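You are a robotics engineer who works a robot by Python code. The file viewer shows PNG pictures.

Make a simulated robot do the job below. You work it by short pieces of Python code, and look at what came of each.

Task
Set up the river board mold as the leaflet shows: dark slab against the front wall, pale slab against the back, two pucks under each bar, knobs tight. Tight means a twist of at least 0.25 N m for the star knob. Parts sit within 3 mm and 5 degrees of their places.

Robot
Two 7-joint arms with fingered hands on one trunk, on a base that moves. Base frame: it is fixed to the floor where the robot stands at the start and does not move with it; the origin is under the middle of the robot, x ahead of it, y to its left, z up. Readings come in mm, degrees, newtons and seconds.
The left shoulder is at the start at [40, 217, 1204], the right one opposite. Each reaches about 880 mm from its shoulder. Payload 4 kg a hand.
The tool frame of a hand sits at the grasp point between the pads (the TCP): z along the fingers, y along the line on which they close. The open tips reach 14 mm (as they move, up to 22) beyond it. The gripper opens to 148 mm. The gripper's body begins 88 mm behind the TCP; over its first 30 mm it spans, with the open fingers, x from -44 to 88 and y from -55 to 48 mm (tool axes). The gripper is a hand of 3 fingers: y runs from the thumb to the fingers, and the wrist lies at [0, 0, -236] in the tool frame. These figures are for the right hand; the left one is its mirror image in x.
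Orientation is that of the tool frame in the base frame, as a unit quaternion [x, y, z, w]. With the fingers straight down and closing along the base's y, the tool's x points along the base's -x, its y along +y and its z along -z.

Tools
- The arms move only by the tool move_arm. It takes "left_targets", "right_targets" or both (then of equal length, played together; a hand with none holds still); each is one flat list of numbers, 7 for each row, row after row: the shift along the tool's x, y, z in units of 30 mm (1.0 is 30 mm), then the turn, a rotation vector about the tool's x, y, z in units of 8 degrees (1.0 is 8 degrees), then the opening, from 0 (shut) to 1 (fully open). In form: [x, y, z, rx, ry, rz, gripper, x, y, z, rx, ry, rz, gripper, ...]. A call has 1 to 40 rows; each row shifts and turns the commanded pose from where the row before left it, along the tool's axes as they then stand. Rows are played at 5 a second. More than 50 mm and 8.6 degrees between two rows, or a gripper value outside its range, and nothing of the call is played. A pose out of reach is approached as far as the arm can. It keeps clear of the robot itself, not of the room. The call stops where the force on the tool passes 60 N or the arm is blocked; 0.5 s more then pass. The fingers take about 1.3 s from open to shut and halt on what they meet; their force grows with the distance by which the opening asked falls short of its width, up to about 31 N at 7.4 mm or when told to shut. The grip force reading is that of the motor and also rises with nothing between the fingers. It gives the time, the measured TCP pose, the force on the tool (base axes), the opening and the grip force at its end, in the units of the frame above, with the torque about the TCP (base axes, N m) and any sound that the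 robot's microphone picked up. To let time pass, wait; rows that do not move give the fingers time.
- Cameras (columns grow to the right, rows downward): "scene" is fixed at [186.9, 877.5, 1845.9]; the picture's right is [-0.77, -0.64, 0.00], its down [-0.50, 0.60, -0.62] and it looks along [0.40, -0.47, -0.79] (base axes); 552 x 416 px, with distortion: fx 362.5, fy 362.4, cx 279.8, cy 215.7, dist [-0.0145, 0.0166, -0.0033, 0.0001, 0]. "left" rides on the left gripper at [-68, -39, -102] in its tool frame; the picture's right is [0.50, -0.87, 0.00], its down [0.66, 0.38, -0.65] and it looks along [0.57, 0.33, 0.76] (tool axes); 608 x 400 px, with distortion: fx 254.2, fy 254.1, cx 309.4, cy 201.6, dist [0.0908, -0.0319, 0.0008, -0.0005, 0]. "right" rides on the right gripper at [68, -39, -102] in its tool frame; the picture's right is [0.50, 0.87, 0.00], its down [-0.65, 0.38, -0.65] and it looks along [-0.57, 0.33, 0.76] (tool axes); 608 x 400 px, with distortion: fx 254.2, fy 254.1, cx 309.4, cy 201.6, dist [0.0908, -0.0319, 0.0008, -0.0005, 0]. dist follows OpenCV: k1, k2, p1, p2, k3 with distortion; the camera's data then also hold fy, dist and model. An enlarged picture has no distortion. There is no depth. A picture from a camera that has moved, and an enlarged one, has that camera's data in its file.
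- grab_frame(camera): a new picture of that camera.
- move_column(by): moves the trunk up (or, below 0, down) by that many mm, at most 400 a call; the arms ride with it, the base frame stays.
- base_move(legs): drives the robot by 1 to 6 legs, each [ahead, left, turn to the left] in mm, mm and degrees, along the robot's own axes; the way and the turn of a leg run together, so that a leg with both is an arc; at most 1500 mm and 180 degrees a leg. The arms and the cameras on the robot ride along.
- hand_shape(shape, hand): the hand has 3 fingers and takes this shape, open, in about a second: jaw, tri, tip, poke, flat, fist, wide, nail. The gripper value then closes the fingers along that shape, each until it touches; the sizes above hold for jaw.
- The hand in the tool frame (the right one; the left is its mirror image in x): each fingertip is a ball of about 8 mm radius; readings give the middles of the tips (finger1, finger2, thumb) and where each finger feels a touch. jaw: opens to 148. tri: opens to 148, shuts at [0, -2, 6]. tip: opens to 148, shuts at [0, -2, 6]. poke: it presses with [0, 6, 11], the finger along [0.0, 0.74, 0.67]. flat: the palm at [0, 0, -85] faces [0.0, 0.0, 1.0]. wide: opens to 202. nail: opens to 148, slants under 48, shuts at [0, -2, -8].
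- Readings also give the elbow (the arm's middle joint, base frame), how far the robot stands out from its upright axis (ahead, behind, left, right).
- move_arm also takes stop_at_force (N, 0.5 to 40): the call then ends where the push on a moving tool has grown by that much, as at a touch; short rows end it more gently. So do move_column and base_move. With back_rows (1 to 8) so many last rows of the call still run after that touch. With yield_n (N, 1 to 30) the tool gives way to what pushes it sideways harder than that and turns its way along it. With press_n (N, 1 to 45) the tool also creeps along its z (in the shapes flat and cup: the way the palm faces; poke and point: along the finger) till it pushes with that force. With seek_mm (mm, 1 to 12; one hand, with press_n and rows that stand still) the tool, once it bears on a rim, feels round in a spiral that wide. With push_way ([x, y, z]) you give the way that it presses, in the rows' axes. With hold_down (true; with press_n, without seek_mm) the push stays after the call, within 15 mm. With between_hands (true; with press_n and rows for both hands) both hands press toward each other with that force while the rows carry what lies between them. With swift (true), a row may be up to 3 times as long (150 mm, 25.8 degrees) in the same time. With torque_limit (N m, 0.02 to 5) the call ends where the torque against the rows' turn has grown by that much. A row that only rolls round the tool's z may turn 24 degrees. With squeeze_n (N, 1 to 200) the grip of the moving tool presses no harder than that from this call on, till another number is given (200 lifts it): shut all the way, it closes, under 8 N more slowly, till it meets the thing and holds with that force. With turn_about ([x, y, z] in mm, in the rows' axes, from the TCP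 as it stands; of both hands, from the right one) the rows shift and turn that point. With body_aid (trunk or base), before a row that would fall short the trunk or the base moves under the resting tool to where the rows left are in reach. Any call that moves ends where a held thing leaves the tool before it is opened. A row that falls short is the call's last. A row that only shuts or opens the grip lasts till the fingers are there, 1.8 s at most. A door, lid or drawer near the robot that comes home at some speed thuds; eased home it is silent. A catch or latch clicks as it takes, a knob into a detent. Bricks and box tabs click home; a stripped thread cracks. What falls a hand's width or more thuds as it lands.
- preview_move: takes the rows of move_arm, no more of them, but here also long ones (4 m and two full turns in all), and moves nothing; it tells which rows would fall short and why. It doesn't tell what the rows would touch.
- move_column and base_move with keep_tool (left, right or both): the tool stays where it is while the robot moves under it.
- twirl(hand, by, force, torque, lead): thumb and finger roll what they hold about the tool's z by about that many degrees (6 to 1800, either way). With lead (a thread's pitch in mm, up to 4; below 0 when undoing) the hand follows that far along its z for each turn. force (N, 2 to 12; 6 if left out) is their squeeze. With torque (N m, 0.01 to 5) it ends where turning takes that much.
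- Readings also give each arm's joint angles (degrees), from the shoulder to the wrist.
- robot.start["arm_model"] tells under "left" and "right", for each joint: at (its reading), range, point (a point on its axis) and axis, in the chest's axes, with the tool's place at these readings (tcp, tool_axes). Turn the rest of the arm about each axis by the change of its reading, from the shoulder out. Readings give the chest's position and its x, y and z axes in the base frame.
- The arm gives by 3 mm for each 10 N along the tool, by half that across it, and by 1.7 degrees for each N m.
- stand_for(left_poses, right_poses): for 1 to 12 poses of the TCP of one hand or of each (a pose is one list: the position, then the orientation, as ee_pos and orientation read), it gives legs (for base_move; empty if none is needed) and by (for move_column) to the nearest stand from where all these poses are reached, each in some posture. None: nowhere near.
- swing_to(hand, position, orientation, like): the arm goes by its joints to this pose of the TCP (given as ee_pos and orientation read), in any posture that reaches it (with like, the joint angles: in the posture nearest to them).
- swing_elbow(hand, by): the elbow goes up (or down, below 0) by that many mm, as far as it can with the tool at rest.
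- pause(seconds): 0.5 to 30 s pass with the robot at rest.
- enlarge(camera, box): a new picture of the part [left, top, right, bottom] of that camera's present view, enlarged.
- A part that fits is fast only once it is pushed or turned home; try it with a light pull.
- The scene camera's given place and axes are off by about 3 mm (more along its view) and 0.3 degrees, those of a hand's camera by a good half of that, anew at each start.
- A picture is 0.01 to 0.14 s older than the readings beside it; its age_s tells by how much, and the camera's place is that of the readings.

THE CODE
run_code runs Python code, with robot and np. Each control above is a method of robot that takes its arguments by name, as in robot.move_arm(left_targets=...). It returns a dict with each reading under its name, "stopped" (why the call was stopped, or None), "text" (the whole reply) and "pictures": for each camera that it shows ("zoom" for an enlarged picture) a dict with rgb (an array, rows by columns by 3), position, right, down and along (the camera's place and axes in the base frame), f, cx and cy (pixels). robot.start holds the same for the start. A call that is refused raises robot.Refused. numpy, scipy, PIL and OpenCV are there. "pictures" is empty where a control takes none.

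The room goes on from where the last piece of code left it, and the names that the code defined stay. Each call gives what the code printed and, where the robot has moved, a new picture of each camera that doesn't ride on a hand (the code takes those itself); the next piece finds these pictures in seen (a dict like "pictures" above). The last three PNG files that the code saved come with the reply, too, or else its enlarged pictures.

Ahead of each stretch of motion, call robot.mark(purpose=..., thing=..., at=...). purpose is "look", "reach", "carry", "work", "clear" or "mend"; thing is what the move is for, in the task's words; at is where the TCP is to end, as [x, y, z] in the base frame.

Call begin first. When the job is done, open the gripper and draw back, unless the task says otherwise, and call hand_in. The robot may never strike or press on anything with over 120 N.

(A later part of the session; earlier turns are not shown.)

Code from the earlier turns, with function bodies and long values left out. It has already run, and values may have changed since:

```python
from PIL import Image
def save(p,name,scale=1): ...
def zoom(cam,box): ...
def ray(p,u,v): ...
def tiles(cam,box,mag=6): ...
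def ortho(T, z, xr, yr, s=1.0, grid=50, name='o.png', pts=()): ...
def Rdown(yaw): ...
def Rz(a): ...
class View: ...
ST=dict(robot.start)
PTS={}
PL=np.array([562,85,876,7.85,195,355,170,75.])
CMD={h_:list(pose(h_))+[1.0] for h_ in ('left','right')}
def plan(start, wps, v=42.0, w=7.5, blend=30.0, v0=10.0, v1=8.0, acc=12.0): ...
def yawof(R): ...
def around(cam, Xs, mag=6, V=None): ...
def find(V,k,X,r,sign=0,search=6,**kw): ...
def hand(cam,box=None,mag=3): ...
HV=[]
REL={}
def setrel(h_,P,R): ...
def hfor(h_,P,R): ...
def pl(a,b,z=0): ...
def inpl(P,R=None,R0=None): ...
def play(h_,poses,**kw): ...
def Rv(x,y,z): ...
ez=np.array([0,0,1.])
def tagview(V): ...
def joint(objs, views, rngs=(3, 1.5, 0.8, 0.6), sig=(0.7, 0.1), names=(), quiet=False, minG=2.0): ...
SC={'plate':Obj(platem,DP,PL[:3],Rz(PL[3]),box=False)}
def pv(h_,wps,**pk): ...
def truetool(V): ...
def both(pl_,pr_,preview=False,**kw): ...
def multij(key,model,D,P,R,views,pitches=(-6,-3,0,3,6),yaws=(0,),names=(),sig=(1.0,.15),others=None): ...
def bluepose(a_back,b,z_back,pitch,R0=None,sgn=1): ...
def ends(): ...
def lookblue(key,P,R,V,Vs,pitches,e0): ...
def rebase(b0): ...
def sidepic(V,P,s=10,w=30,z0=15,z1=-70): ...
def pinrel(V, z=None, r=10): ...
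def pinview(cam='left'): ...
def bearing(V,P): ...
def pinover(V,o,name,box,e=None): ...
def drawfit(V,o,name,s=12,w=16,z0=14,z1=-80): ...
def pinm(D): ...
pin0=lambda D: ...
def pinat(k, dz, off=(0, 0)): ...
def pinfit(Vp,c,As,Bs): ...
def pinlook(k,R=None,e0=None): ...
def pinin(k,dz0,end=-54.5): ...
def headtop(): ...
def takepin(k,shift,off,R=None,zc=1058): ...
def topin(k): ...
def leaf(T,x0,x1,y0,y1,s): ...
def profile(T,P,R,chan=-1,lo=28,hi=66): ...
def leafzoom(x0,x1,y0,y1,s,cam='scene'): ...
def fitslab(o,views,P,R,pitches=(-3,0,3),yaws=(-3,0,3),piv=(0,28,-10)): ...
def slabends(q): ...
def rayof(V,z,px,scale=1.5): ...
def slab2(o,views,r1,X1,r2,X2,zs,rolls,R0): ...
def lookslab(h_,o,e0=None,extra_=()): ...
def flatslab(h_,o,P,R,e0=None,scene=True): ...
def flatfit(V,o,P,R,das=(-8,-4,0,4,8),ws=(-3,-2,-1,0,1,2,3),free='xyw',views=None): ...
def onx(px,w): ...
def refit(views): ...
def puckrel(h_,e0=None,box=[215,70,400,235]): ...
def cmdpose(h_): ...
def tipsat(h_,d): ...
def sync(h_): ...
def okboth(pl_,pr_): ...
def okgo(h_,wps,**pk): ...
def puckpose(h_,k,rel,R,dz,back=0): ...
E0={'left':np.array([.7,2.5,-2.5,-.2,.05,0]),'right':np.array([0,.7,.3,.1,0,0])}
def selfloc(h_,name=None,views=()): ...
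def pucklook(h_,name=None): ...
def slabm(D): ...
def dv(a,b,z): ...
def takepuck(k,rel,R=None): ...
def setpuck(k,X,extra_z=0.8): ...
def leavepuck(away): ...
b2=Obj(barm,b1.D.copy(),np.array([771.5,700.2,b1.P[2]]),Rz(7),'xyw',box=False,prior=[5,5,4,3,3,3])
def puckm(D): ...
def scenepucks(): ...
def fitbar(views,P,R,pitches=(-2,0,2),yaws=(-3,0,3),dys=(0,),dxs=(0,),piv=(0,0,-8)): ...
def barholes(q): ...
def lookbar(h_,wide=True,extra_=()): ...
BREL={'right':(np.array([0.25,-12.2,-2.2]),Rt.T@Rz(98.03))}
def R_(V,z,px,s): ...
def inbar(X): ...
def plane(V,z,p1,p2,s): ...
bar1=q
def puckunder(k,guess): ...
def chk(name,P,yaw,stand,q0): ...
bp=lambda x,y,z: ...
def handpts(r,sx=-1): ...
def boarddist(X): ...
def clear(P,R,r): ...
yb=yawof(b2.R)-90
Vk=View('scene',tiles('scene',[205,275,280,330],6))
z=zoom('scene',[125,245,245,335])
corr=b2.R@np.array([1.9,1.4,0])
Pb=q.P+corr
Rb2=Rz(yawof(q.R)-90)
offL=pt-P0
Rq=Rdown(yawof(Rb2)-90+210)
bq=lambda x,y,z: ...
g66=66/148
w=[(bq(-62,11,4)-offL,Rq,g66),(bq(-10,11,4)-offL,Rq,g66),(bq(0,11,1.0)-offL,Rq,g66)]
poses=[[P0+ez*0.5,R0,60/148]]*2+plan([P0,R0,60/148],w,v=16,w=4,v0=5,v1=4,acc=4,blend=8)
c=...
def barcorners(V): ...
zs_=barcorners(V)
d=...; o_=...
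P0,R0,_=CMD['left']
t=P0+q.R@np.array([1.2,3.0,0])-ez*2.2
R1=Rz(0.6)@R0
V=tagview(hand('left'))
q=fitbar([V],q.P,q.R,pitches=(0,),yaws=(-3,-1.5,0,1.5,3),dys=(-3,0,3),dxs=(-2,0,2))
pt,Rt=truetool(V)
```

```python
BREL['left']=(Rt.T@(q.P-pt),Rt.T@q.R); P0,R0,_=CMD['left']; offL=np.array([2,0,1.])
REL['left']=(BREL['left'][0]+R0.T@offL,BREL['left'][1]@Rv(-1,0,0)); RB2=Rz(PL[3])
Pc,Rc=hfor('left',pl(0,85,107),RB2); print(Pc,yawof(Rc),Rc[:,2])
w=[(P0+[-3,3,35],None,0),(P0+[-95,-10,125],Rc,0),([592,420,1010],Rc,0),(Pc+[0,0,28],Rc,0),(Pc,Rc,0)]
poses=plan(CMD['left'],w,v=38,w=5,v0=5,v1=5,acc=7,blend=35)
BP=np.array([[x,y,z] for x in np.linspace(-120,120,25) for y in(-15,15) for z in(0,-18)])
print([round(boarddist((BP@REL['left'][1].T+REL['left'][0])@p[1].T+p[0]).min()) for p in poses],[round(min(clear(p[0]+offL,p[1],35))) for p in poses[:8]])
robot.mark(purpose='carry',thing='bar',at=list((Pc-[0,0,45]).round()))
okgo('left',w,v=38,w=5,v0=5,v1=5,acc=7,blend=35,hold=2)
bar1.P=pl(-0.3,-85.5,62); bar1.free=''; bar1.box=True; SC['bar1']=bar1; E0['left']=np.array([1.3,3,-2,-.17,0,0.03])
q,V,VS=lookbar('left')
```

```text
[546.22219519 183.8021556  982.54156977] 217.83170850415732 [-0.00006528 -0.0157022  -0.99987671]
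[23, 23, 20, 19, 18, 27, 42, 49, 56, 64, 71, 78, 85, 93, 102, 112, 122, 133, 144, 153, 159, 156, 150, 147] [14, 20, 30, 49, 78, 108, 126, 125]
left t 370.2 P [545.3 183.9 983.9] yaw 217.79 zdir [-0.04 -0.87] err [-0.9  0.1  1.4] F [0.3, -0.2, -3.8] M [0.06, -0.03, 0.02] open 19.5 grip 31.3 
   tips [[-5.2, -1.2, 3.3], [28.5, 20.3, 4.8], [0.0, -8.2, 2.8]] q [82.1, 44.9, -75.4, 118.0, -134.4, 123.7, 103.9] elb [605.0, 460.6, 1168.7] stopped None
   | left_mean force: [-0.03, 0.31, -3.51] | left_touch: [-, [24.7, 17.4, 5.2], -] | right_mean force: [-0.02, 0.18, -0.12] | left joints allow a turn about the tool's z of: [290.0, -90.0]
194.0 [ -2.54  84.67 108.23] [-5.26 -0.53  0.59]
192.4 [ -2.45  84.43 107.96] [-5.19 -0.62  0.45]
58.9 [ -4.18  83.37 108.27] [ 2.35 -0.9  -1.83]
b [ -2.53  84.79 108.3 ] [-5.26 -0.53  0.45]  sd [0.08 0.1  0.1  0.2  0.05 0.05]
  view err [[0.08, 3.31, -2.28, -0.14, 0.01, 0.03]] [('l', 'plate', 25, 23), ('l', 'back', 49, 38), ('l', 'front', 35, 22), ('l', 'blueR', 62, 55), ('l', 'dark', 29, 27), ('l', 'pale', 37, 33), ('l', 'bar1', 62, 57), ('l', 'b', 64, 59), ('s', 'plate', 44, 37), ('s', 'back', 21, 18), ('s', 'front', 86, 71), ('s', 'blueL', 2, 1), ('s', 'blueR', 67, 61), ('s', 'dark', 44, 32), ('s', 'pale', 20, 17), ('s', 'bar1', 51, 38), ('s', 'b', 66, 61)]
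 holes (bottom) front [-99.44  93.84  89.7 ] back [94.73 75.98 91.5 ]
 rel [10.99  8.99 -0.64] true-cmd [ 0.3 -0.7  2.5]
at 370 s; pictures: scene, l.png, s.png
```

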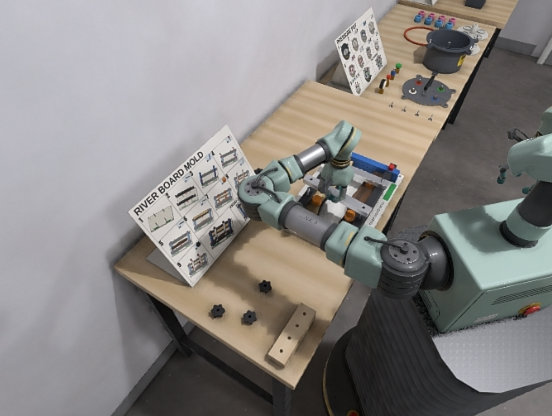

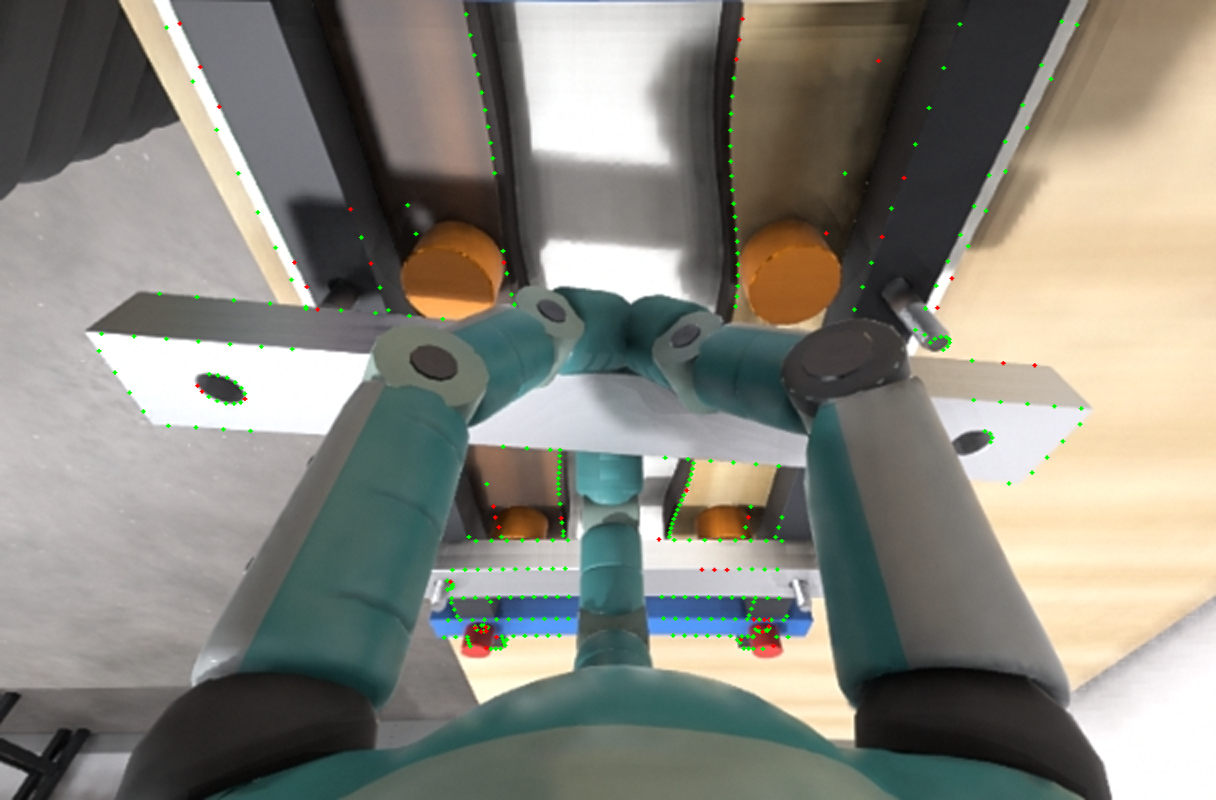

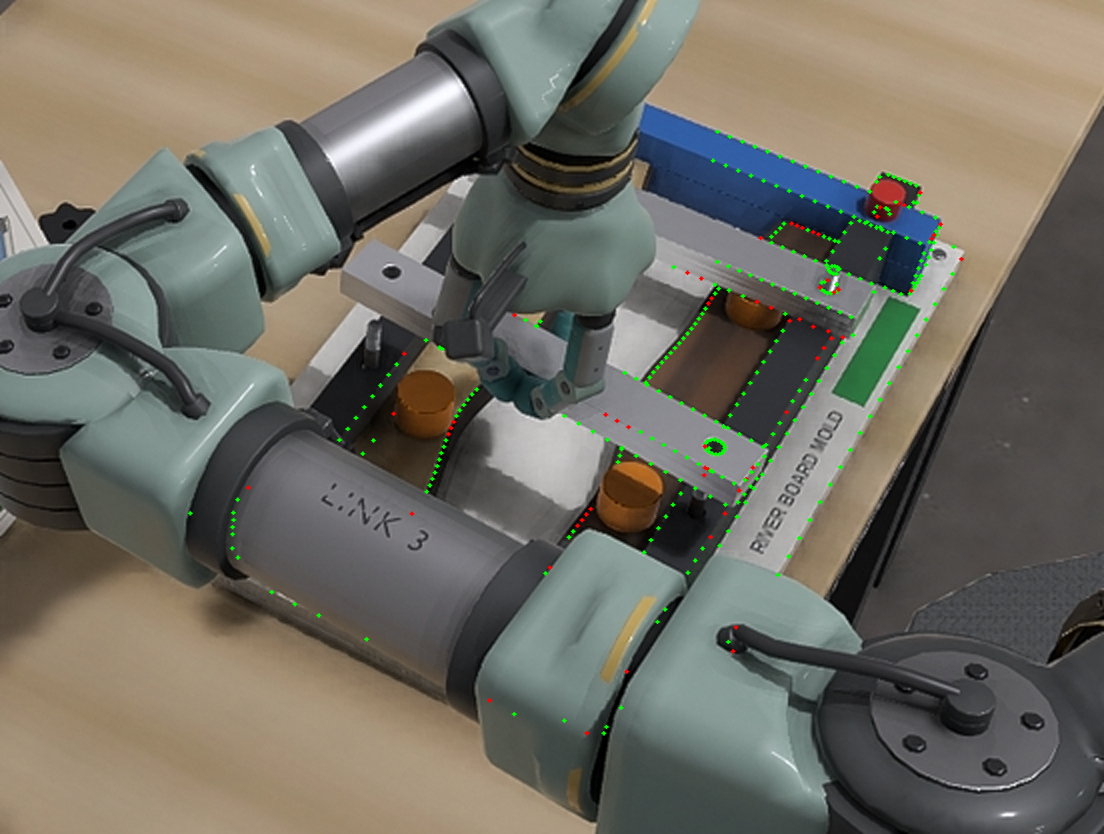

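```python
print(*inpl(q.P,q.R)); print(inpl(pl(0,85,97),RB2))
setrel('left',q.P,q.R)
P,R=hfor('left',pl(0,85,98),RB2); print(P,yawof(R),CMD['left'][0],yawof(CMD['left'][1]))
robot.mark(purpose='carry',thing='second bar',at=P.tolist())
okgo('left',[(P,R,None)],v=6,w=2.5,v0=3,v1=2,acc=2)
q,V,VS=lookbar('left',wide=False)
```

```text
[ -2.53  84.79 108.3 ] [-5.26 -0.53  0.45]
(array([ 0., 85., 97.]), array([0., 0., 0.]))
rel [11.75  9.18 -3.14]
[547.30938515 184.2745942  972.11955846] 223.08479088156486 [546.22219519 183.8021556  982.54156977] 217.83170850415732
left t 371.5 P [547.1 185.8 973.6] yaw 223.22 zdir [-0.34 -1.35] err [-0.2  1.5  1.5] F [0.4, 0.3, -2.7] M [0.06, 0.01, 0.0] open 19.5 grip 30.7 
   tips [[-5.2, -1.2, 3.3], [28.5, 20.3, 4.8], [0.0, -8.2, 2.8]] q [79.7, 45.3, -74.3, 117.9, -135.5, 123.2, 108.8] elb [601.2, 460.6, 1161.4] stopped None
   | left_touch: [-, [25.4, 16.6, 5.6], -] | left joints allow a turn about the tool's z of: [300.0, -80.0]
192.4 [ 0.35 85.52 98.15] [-0.01  0.2  -0.01]
192.4 [ 0.35 85.49 98.14] [-0.02  0.2   0.03]
192.3 [ 0.36 85.5  98.15] [-0.02  0.2   0.03]
b [ 0.38 85.45 98.04] [-0.03  0.19  0.15]  sd [0.08 0.1  0.1  0.21 0.05 0.06]
  view err [[0.18, 2.7, -2.78, -0.27, -0.05, 0.07]] [('l', 'plate', 21, 12), ('l', 'back', 47, 37), ('l', 'front', 25, 22), ('l', 'blueL', 20, 19), ('l', 'blueR', 58, 54), ('l', 'dark', 32, 28), ('l', 'pale', 28, 26), ('l', 'bar1', 73, 55), ('l', 'b', 59, 52), ('s', 'plate', 41, 36), ('s', 'back', 19, 14), ('s', 'front', 86, 71), ('s', 'blueL', 12, 6), ('s', 'blueR', 64, 59), ('s', 'dark', 45, 33), ('s', 'pale', 19, 17), ('s', 'bar1', 51, 38), ('s', 'b', 63, 61)]
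 holes (bottom) front [-97.18  85.56  80.67] back [97.82 85.44 80.02]
 rel [11.04  8.91 -0.66] true-cmd [ 0.6 -0.1  2.5]
at 371 s; pictures: scene, l.png, s.png
```

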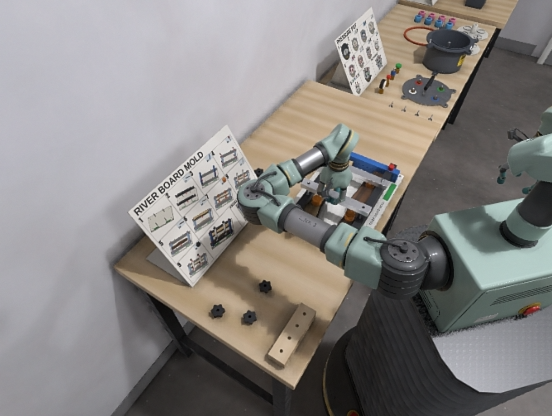

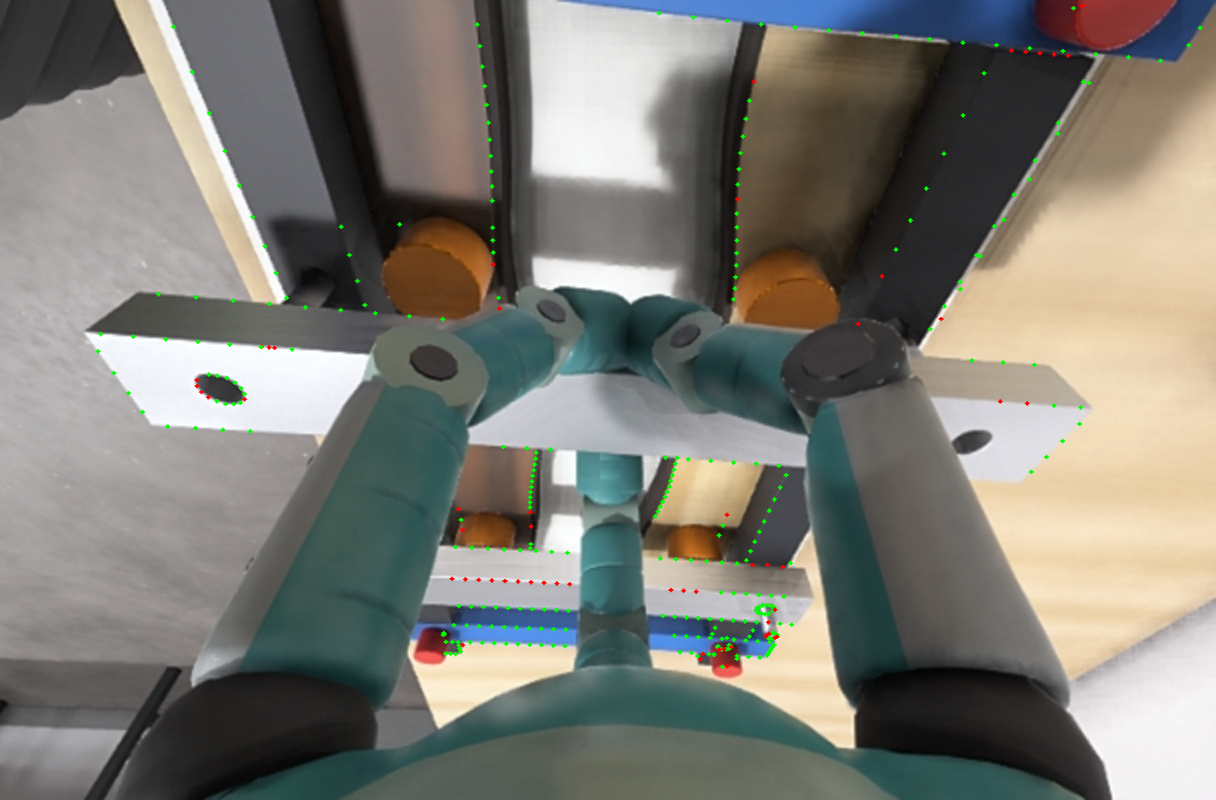

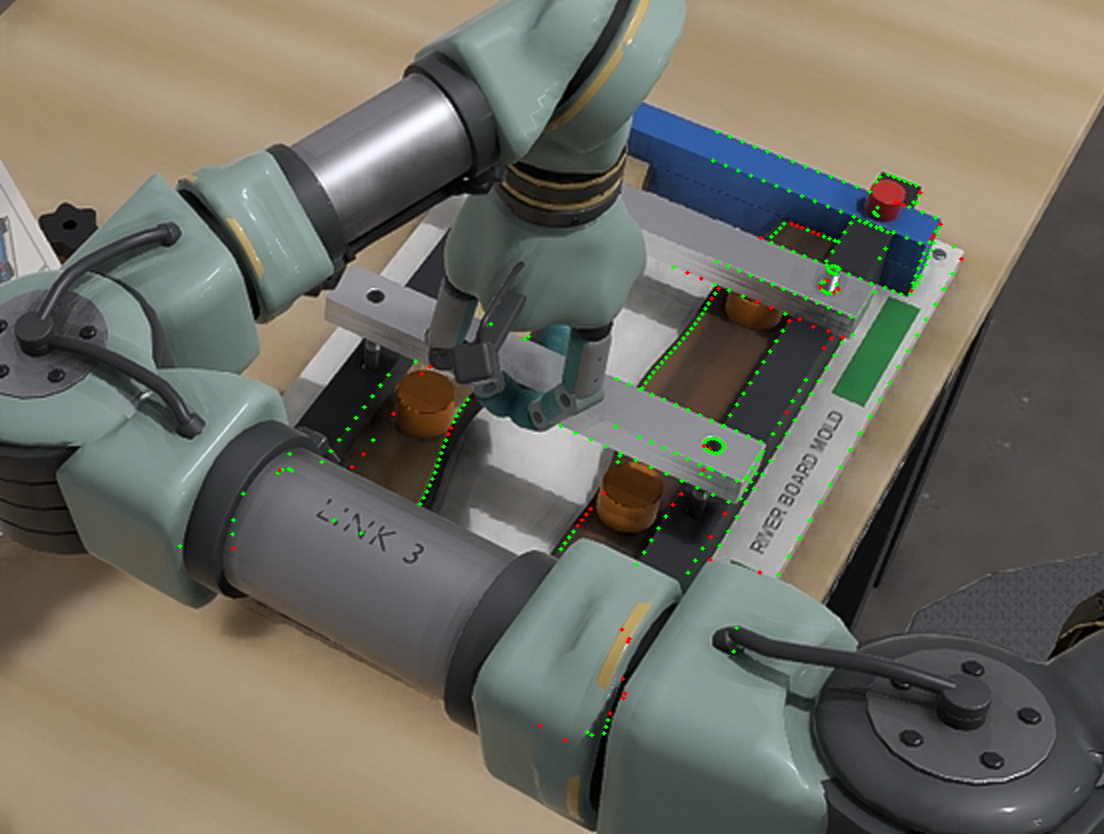

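```python
setrel('left',q.P,q.R)
P,R=hfor('left',pl(0,85,87),RB2)
okgo('left',[(P,R,None)],v=3,w=2,v0=2,v1=2,acc=1,kw=dict(stop_at_force=4))
q,V,VS=lookbar('left',wide=False)
```

```text
rel [11.59  8.61 -3.19]
left t 372.9 P [545.8 183.1 960.9] yaw 223.06 zdir [-0.07 -1.59] err [-1.2 -0.7 -0.1] F [0.9, -0.2, -3.1] M [0.06, -0.02, 0.0] open 19.5 grip 31.3 
   tips [[-5.2, -1.2, 3.3], [28.5, 20.3, 4.8], [0.0, -8.2, 2.8]] q [78.4, 45.2, -74.7, 118.1, -136.6, 122.0, 109.4] elb [601.2, 462.0, 1154.4] stopped None
   | left_touch: [-, [25.3, 17.6, 4.7], -] | left joints allow a turn about the tool's z of: [300.0, -80.0]
190.5 [ 0.11 84.23 87.24] [-0.02 -0.13 -0.15]
190.2 [ 0.09 84.24 87.24] [-0.02 -0.14 -0.2 ]
190.1 [ 0.1  84.24 87.24] [-0.03 -0.13 -0.19]
b [ 0.13 84.22 87.11] [-0.01 -0.15  0.01]  sd [0.08 0.08 0.08 0.2  0.05 0.05]
  view err [[0.64, 3.03, -3.98, -0.05, -0.0, 0.07]] [('l', 'plate', 7, 4), ('l', 'back', 39, 30), ('l', 'front', 29, 25), ('l', 'blueL', 18, 18), ('l', 'blueR', 22, 20), ('l', 'dark', 37, 30), ('l', 'pale', 31, 25), ('l', 'bar1', 68, 55), ('l', 'b', 67, 59), ('s', 'plate', 34, 31), ('s', 'back', 11, 7), ('s', 'front', 85, 73), ('s', 'blueL', 10, 6), ('s', 'blueR', 67, 59), ('s', 'dark', 45, 33), ('s', 'pale', 18, 14), ('s', 'bar1', 50, 38), ('s', 'b', 58, 57)]
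 holes (bottom) front [-97.32  84.24  69.16] back [97.68 84.21 69.66]
 rel [10.95  8.89 -0.63] true-cmd [ 0.9 -1.   2.7]
at 373 s; pictures: scene, l.png, s.png
```

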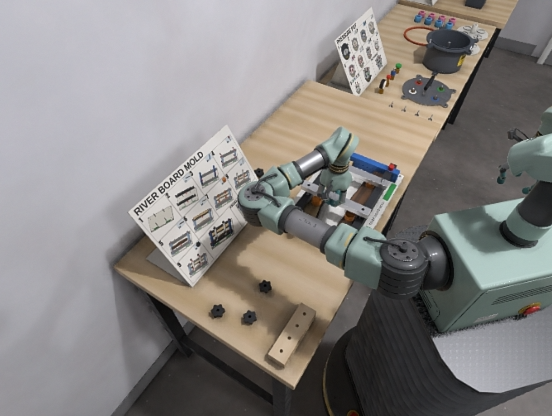

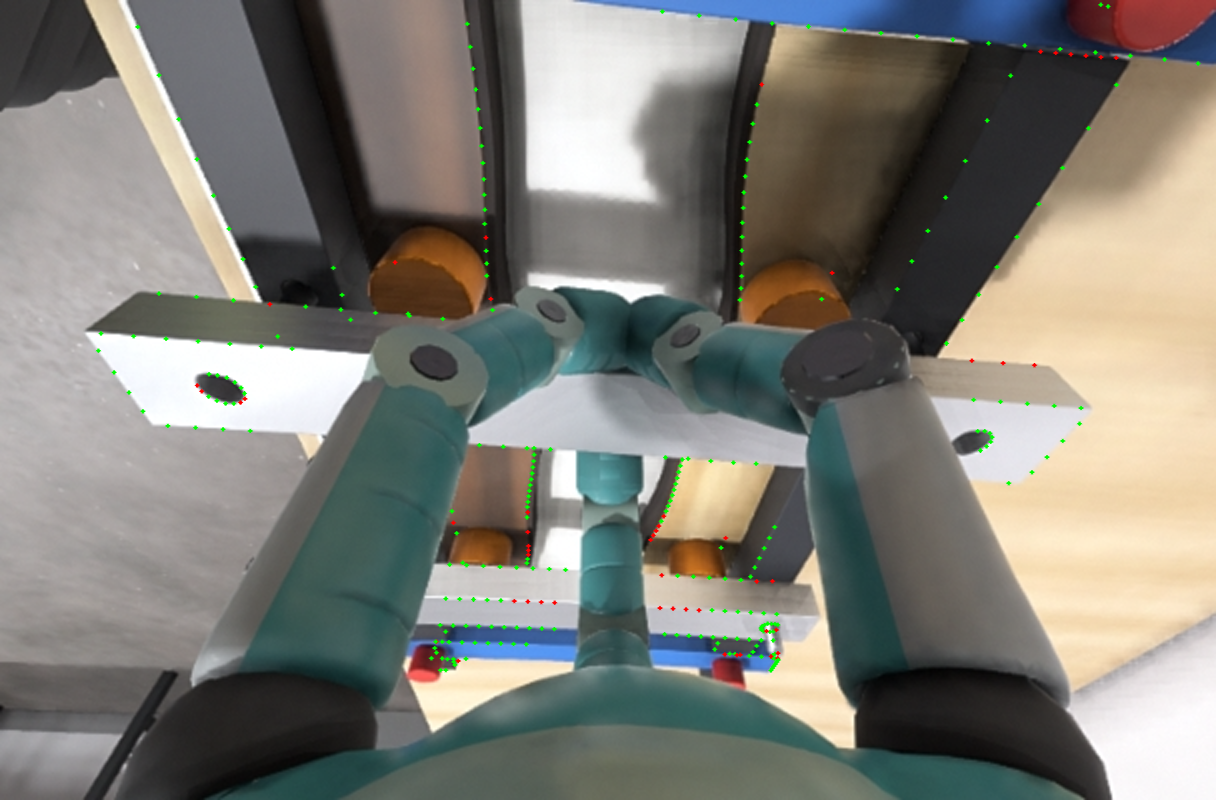

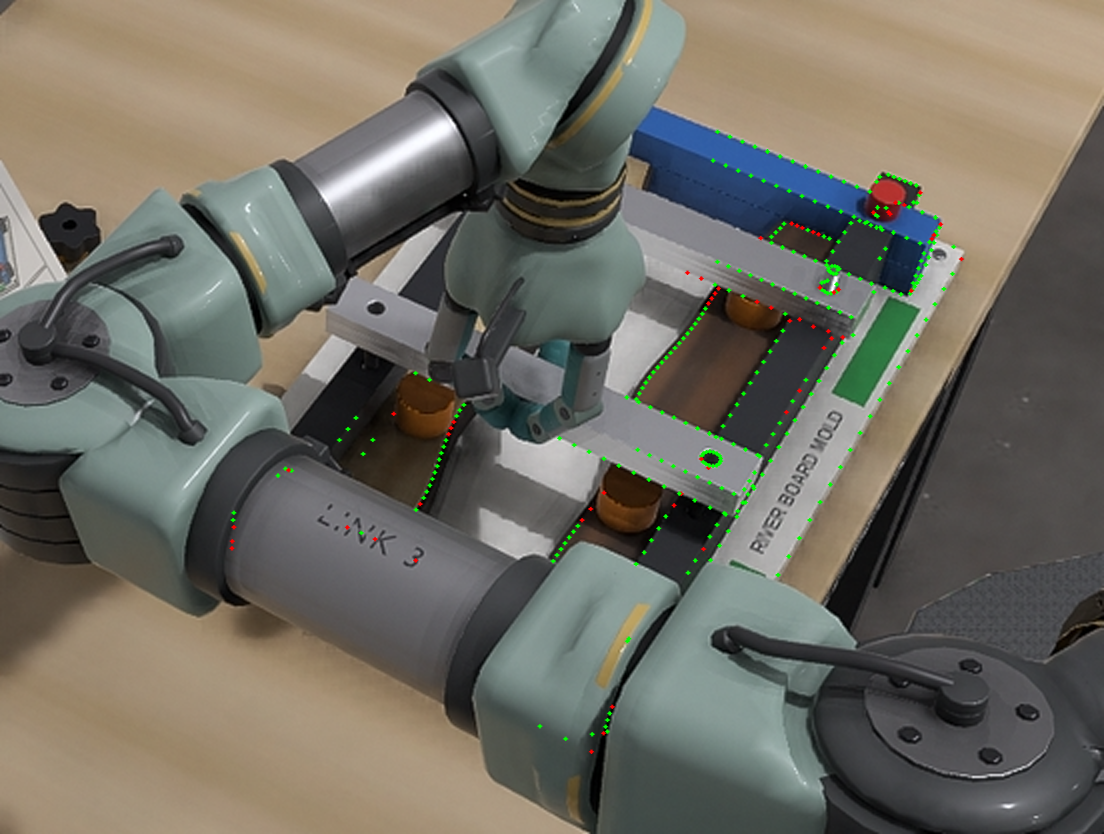

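```python
setrel('left',q.P,q.R)
P1,R1=hfor('left',pl(0,84.9,82),RB2); P,R=hfor('left',pl(0,84.9,62.4),RB2)
okgo('left',[(P1,R1,None),(P,R,None)],v=4,w=2,v0=2,v1=1.5,acc=1,blend=2,kw=dict(stop_at_force=4))
q,V,VS=lookbar('left',wide=False)
```

```text
rel [12.31  8.95 -3.29]
left t 374.6 P [547.6 186.1 949.7] yaw 223.22 zdir [-0.07 -1.59] err [0.8 1.7 0. ] F [1.2, -1.4, -5.4] M [0.04, -0.03, -0.04] open 19.5 grip 31.1 
   tips [[-5.2, -1.2, 3.3], [28.5, 20.3, 4.8], [0.0, -8.2, 2.8]] q [76.8, 45.6, -74.9, 118.2, -137.4, 120.7, 109.8] elb [600.4, 465.9, 1145.8] stopped stopped in row 6 (left hand): the force on the tool changed by as much as was asked; the commanded pose now lies on the row's line, as far along as the tool got
   | left_touch: [-, [24.9, 17.0, 5.4], -] | left joints allow a turn about the tool's z of: [300.0, -80.0] | stopped in row 6 (left hand): the force on the tool changed by as much as was asked; the commanded pose now lies on the row's line, as far along as the tool got
188.5 [ 0.63 85.41 74.34] [ 0.07 -0.53 -0.2 ]
188.2 [ 0.63 85.42 74.35] [ 0.07 -0.53 -0.2 ]
187.9 [ 0.63 85.42 74.35] [ 0.07 -0.53 -0.2 ]
b [ 0.65 85.36 74.28] [ 0.06 -0.54 -0.06]  sd [0.09 0.1  0.1  0.21 0.06 0.06]
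  view err [[0.53, 3.43, -2.32, -0.11, 0.01, 0.08]] [('l', 'plate', 10, 7), ('l', 'back', 31, 26), ('l', 'front', 15, 12), ('l', 'blueL', 22, 21), ('l', 'blueR', 9, 9), ('l', 'dark', 39, 36), ('l', 'pale', 32, 26), ('l', 'bar1', 64, 52), ('l', 'b', 56, 51), ('s', 'plate', 50, 44), ('s', 'back', 10, 8), ('s', 'front', 90, 72), ('s', 'blueL', 21, 17), ('s', 'blueR', 68, 61), ('s', 'dark', 51, 41), ('s', 'pale', 17, 13), ('s', 'bar1', 50, 37), ('s', 'b', 59, 55)]
 holes (bottom) front [-96.68  85.24  55.66] back [98.32 85.43 57.49]
 rel [11.04  9.   -0.56] true-cmd [ 1.5 -0.3  1.3]
at 375 s; pictures: scene, l.png, s.png
```

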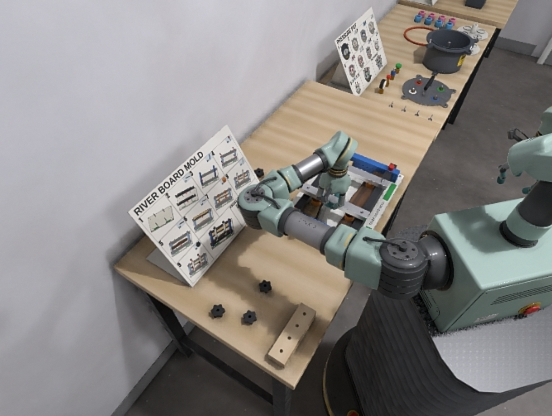

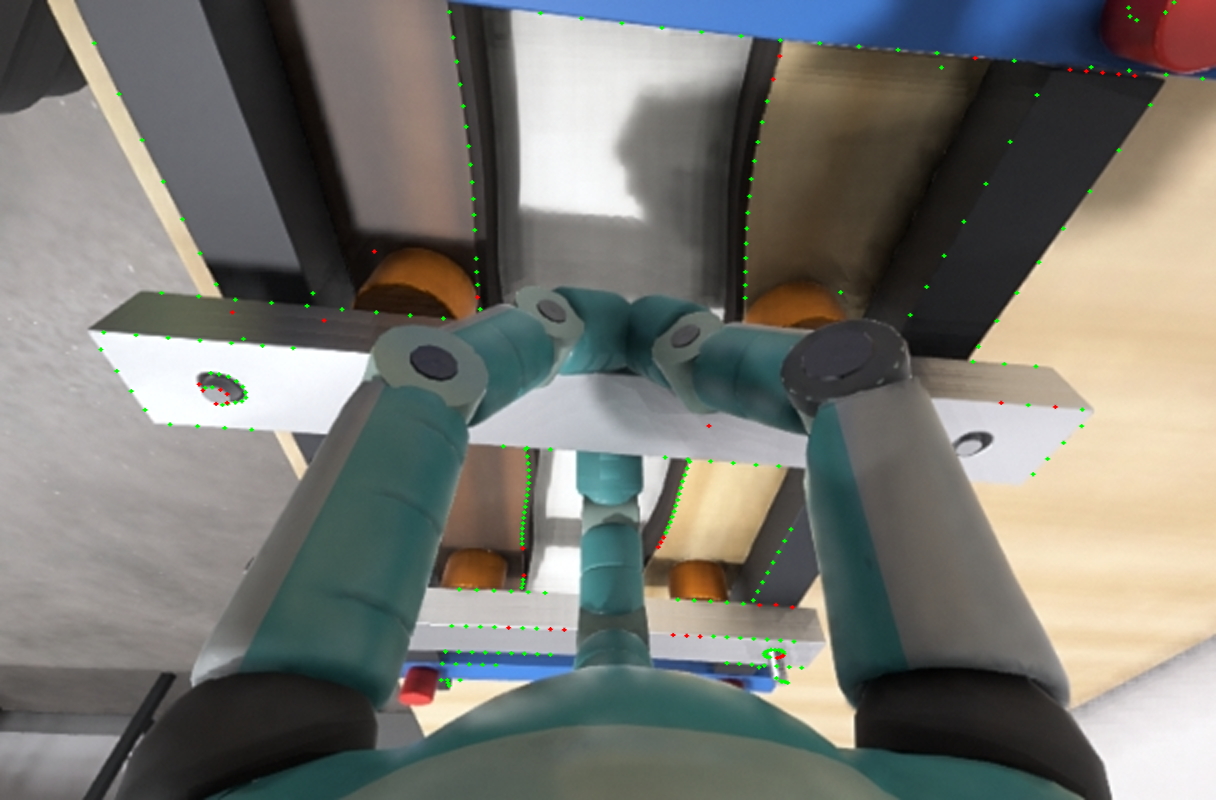

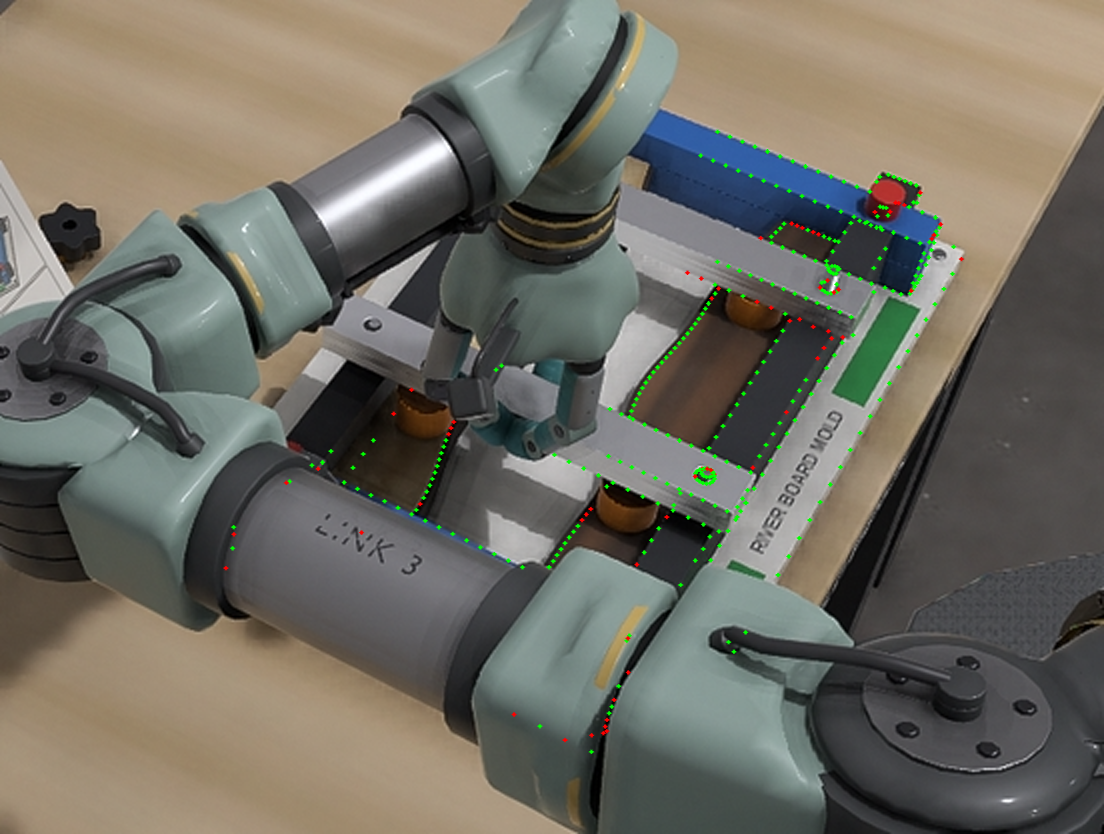

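```python
setrel('left',q.P,q.R)
P,R=hfor('left',pl(0.1,85.0,62.6),RB2)
okgo('left',[(P,R,None)],v=3,w=2,v0=2,v1=1.5,acc=1,blend=2,kw=dict(stop_at_force=6))
q,V,VS=lookbar('left',wide=False)
```

```text
rel [12.29  8.12 -1.81]
left t 376.2 P [546.4 185.1 943.8] yaw 223.06 zdir [-0.52 -1.77] err [-0.1  0.9 -0. ] F [0.5, -1.3, -3.6] M [0.05, 0.01, 0.01] open 19.3 grip 30.5 
   tips [[-5.2, -1.2, 3.3], [28.5, 20.3, 4.8], [0.0, -8.2, 2.8]] q [75.8, 45.6, -74.8, 117.9, -137.6, 119.8, 109.8] elb [598.4, 467.1, 1140.4] stopped stopped in row 5 (left hand): the force on the tool changed by as much as was asked; the commanded pose now lies on the row's line, as far along as the tool got
   | left_touch: [-, [24.8, 17.4, 5.2], -] | left joints allow a turn about the tool's z of: [300.0, -80.0] | stopped in row 5 (left hand): the force on the tool changed by as much as was asked; the commanded pose now lies on the row's line, as far along as the tool got
180.2 [-0.01 85.43 67.86] [ 0.11 -2.61 -0.17]
156.2 [ 0.15 85.09 67.42] [-1.01 -1.16 -0.35]
103.1 [ 1.96 86.14 67.04] [-1.8   1.26 -1.1 ]
b [ 0.01 85.39 67.78] [ 0.09 -2.59 -0.3 ]  sd [0.09 0.08 0.09 0.2  0.06 0.06]
  view err [[1.02, 2.79, -1.6, -0.1, 0.07, 0.05]] [('l', 'plate', 9, 4), ('l', 'back', 30, 24), ('l', 'front', 15, 12), ('l', 'blueL', 22, 21), ('l', 'blueR', 6, 6), ('l', 'dark', 41, 37), ('l', 'pale', 33, 32), ('l', 'bar1', 60, 47), ('l', 'b', 61, 56), ('s', 'plate', 47, 41), ('s', 'back', 4, 2), ('s', 'front', 87, 75), ('s', 'blueL', 19, 18), ('s', 'blueR', 67, 59), ('s', 'dark', 52, 42), ('s', 'pale', 15, 13), ('s', 'bar1', 50, 38), ('s', 'b', 59, 54)]
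 holes (bottom) front [-96.59  85.14  45.69] back [98.21 85.46 54.51]
 rel [10.88  9.2  -0.42] true-cmd [ 1.4 -0.1  0.7]
at 376 s; pictures: scene, l.png, s.png
```

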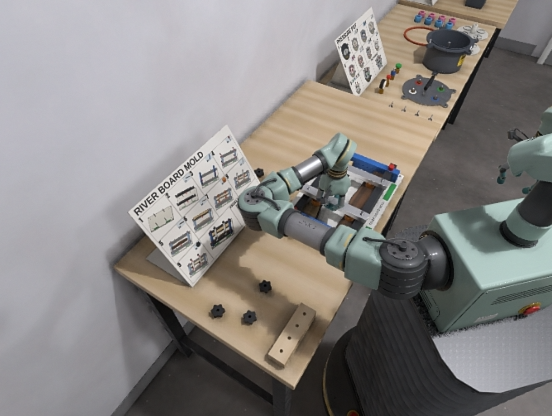

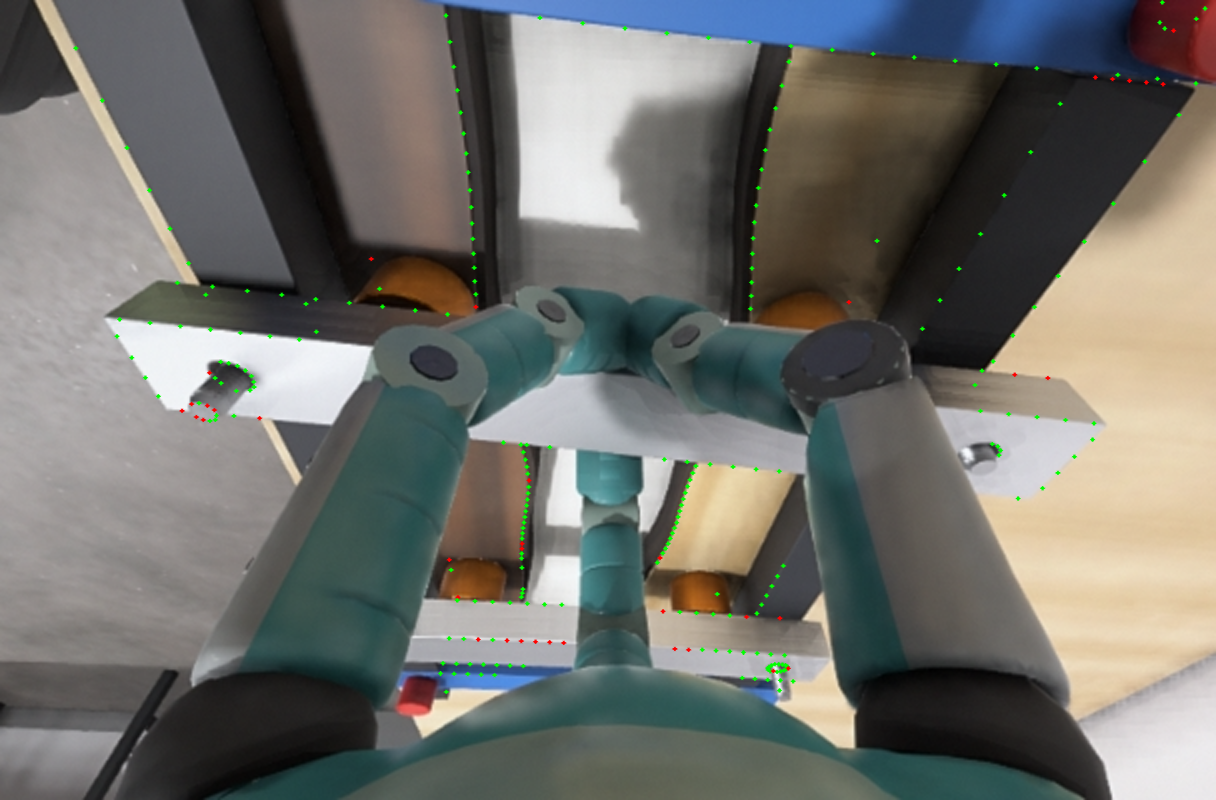

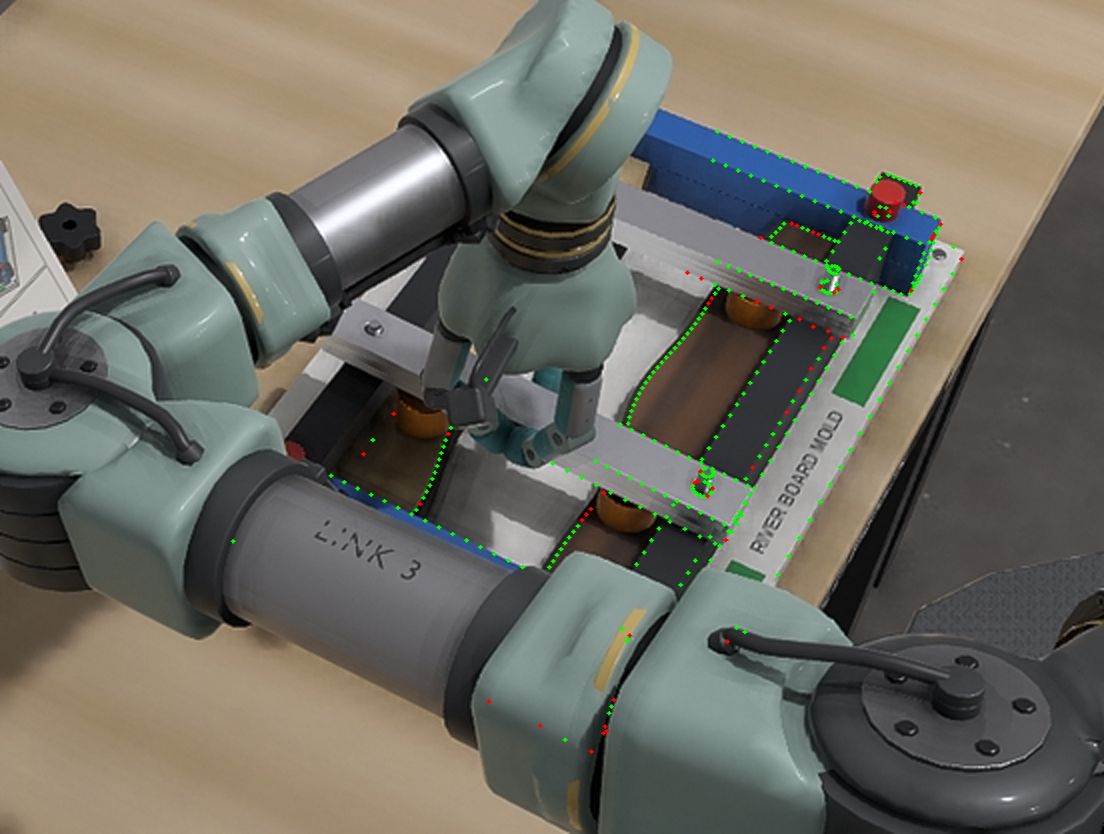

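```python
setrel('left',q.P,q.R)
P,R=hfor('left',pl(-0.3,84.6,62.6),RB2)
print(P-CMD['left'][0])
okgo('left',[(P,R,None)],v=1.5,w=0.7,v0=1,v1=1,acc=1,blend=2,kw=dict(stop_at_force=8))
q,V,VS=lookbar('left',wide=True)
```

```text
rel [11.9   8.28 -1.2 ]
[-0.2459737  -0.82555385 -5.10007718]
left t 377.6 P [545.3 185.2 938.2] yaw 223.1 zdir [-3.04 -1.55] err [-1.   1.8 -0.5] F [0.2, 1.4, -3.8] M [0.04, 0.0, 0.01] open 19.3 grip 31.0 
   tips [[-5.2, -1.2, 3.3], [29.4, 19.5, 5.5], [0.0, -8.2, 2.8]] q [74.7, 45.7, -74.0, 116.0, -135.4, 118.9, 108.2] elb [595.7, 468.8, 1136.3] stopped None
   | left_touch: [-, [25.2, 17.2, 5.3], -] | left joints allow a turn about the tool's z of: [290.0, -80.0]
182.2 [-0.59 85.32 63.72] [ 0.02  0.69 -0.02]
182.2 [-0.59 85.31 63.71] [ 0.02  0.68 -0.04]
182.1 [-0.6  85.32 63.72] [ 0.02  0.68 -0.04]
b [-0.6  85.22 63.63] [0.01 0.64 0.07]  sd [0.09 0.09 0.1  0.21 0.06 0.05]
  view err [[0.75, 3.46, -2.0, -0.1, 0.26, 0.28]] [('l', 'plate', 13, 4), ('l', 'back', 25, 18), ('l', 'front', 11, 8), ('l', 'blueL', 16, 16), ('l', 'dark', 41, 38), ('l', 'pale', 35, 26), ('l', 'bar1', 24, 23), ('l', 'b', 61, 52), ('s', 'plate', 46, 41), ('s', 'back', 5, 2), ('s', 'front', 84, 73), ('s', 'blueL', 22, 19), ('s', 'blueR', 69, 62), ('s', 'dark', 52, 44), ('s', 'pale', 14, 12), ('s', 'bar1', 52, 39), ('s', 'b', 58, 53)]
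 holes (bottom) front [-98.29  85.23  47.02] back [96.7  85.26 44.83]
 rel [10.83  9.01 -0.49] true-cmd [0.9 0.3 1.7]
at 378 s; pictures: scene, l.png, s.png
```

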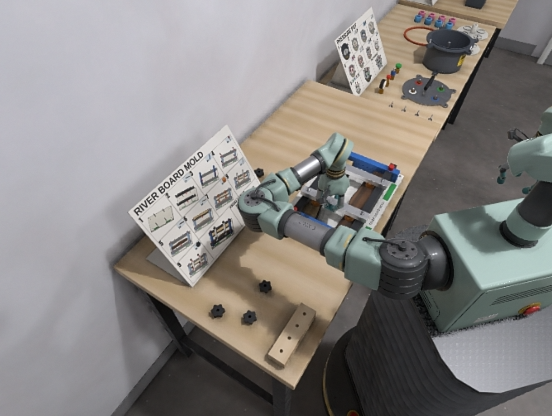

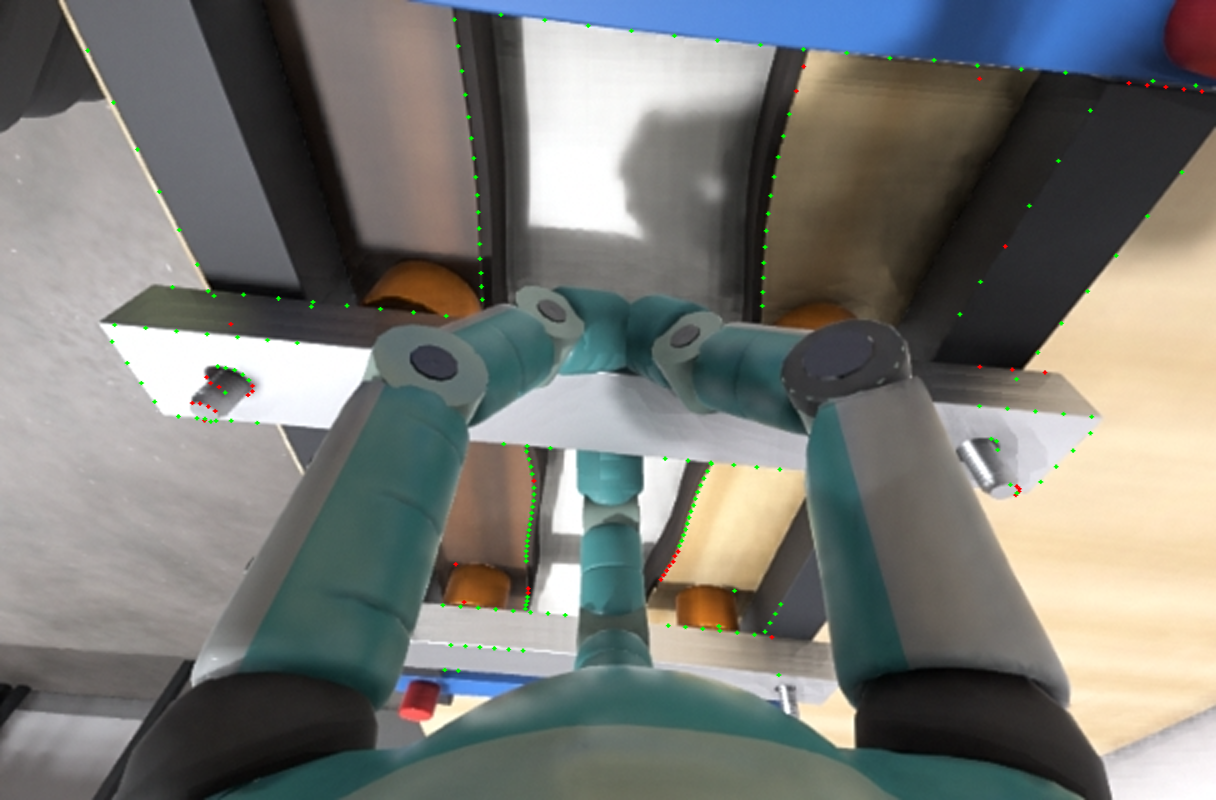

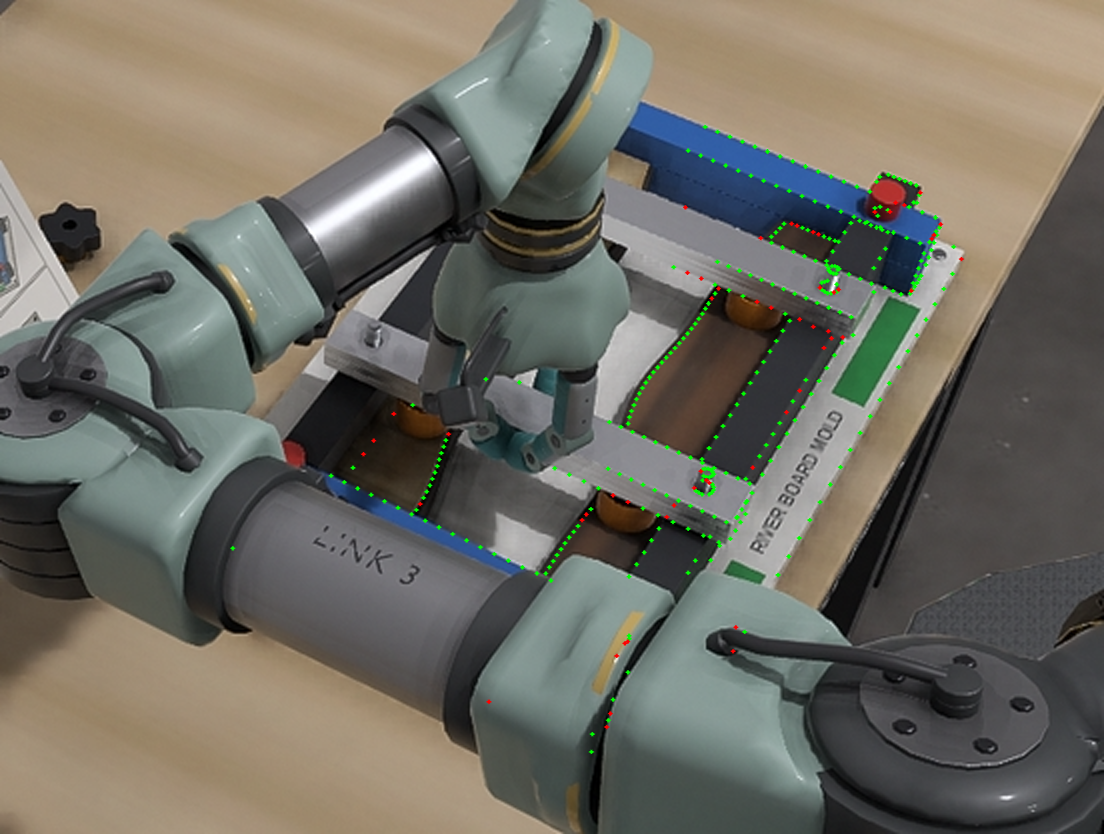

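```python
z1=robot.enlarge(camera='scene',box=[200,270,285,335])
z2=robot.enlarge(camera='scene',box=[195,205,255,255])
z3=robot.enlarge(camera='scene',box=[245,160,295,198])
```

```text
at 378 s; pictures: 3045_zoom.png, 3046_zoom.png, 3047_zoom.png
```

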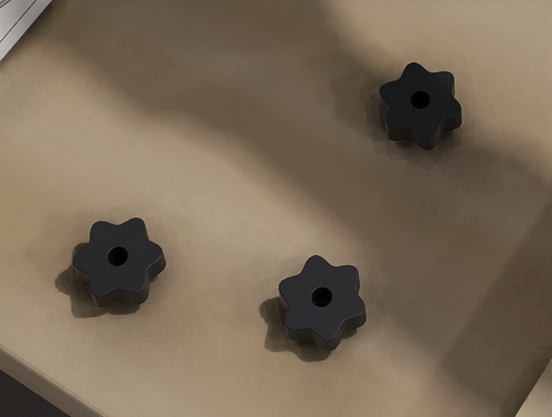

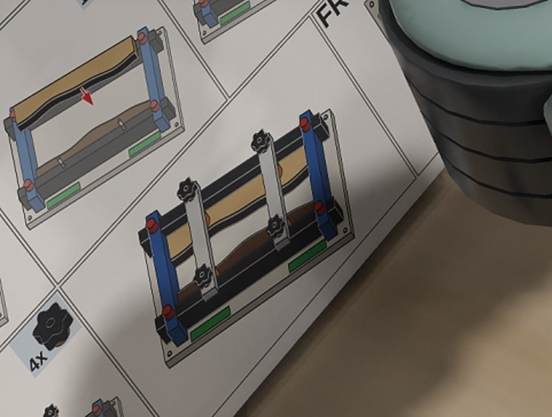

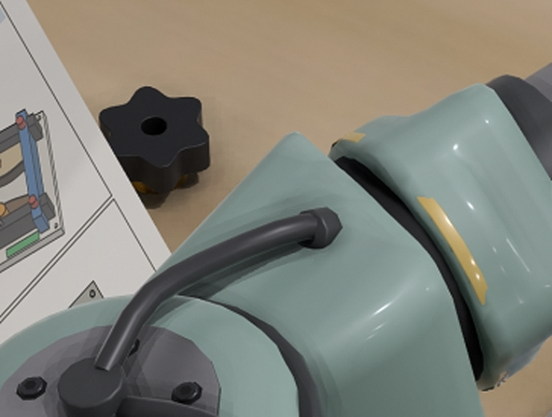

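```python
KN=['k1','k2','k3','k4']
VK=around('scene',[PTS[k] for k in KN],8)
ims=[]
for k in KN:
    P=PTS[k]; im=ortho(VK.T,P[2],[P[0]-30,P[0]+30],[P[1]-30,P[1]+30],s=6,grid=0,name=None,pts=[P])
    ims.append(np.clip((im/255.)**0.5*255,0,255).astype(np.uint8))
Image.fromarray(np.concatenate(ims,1)).save('o.png')
```

```text
at 378 s; pictures: o.png
```

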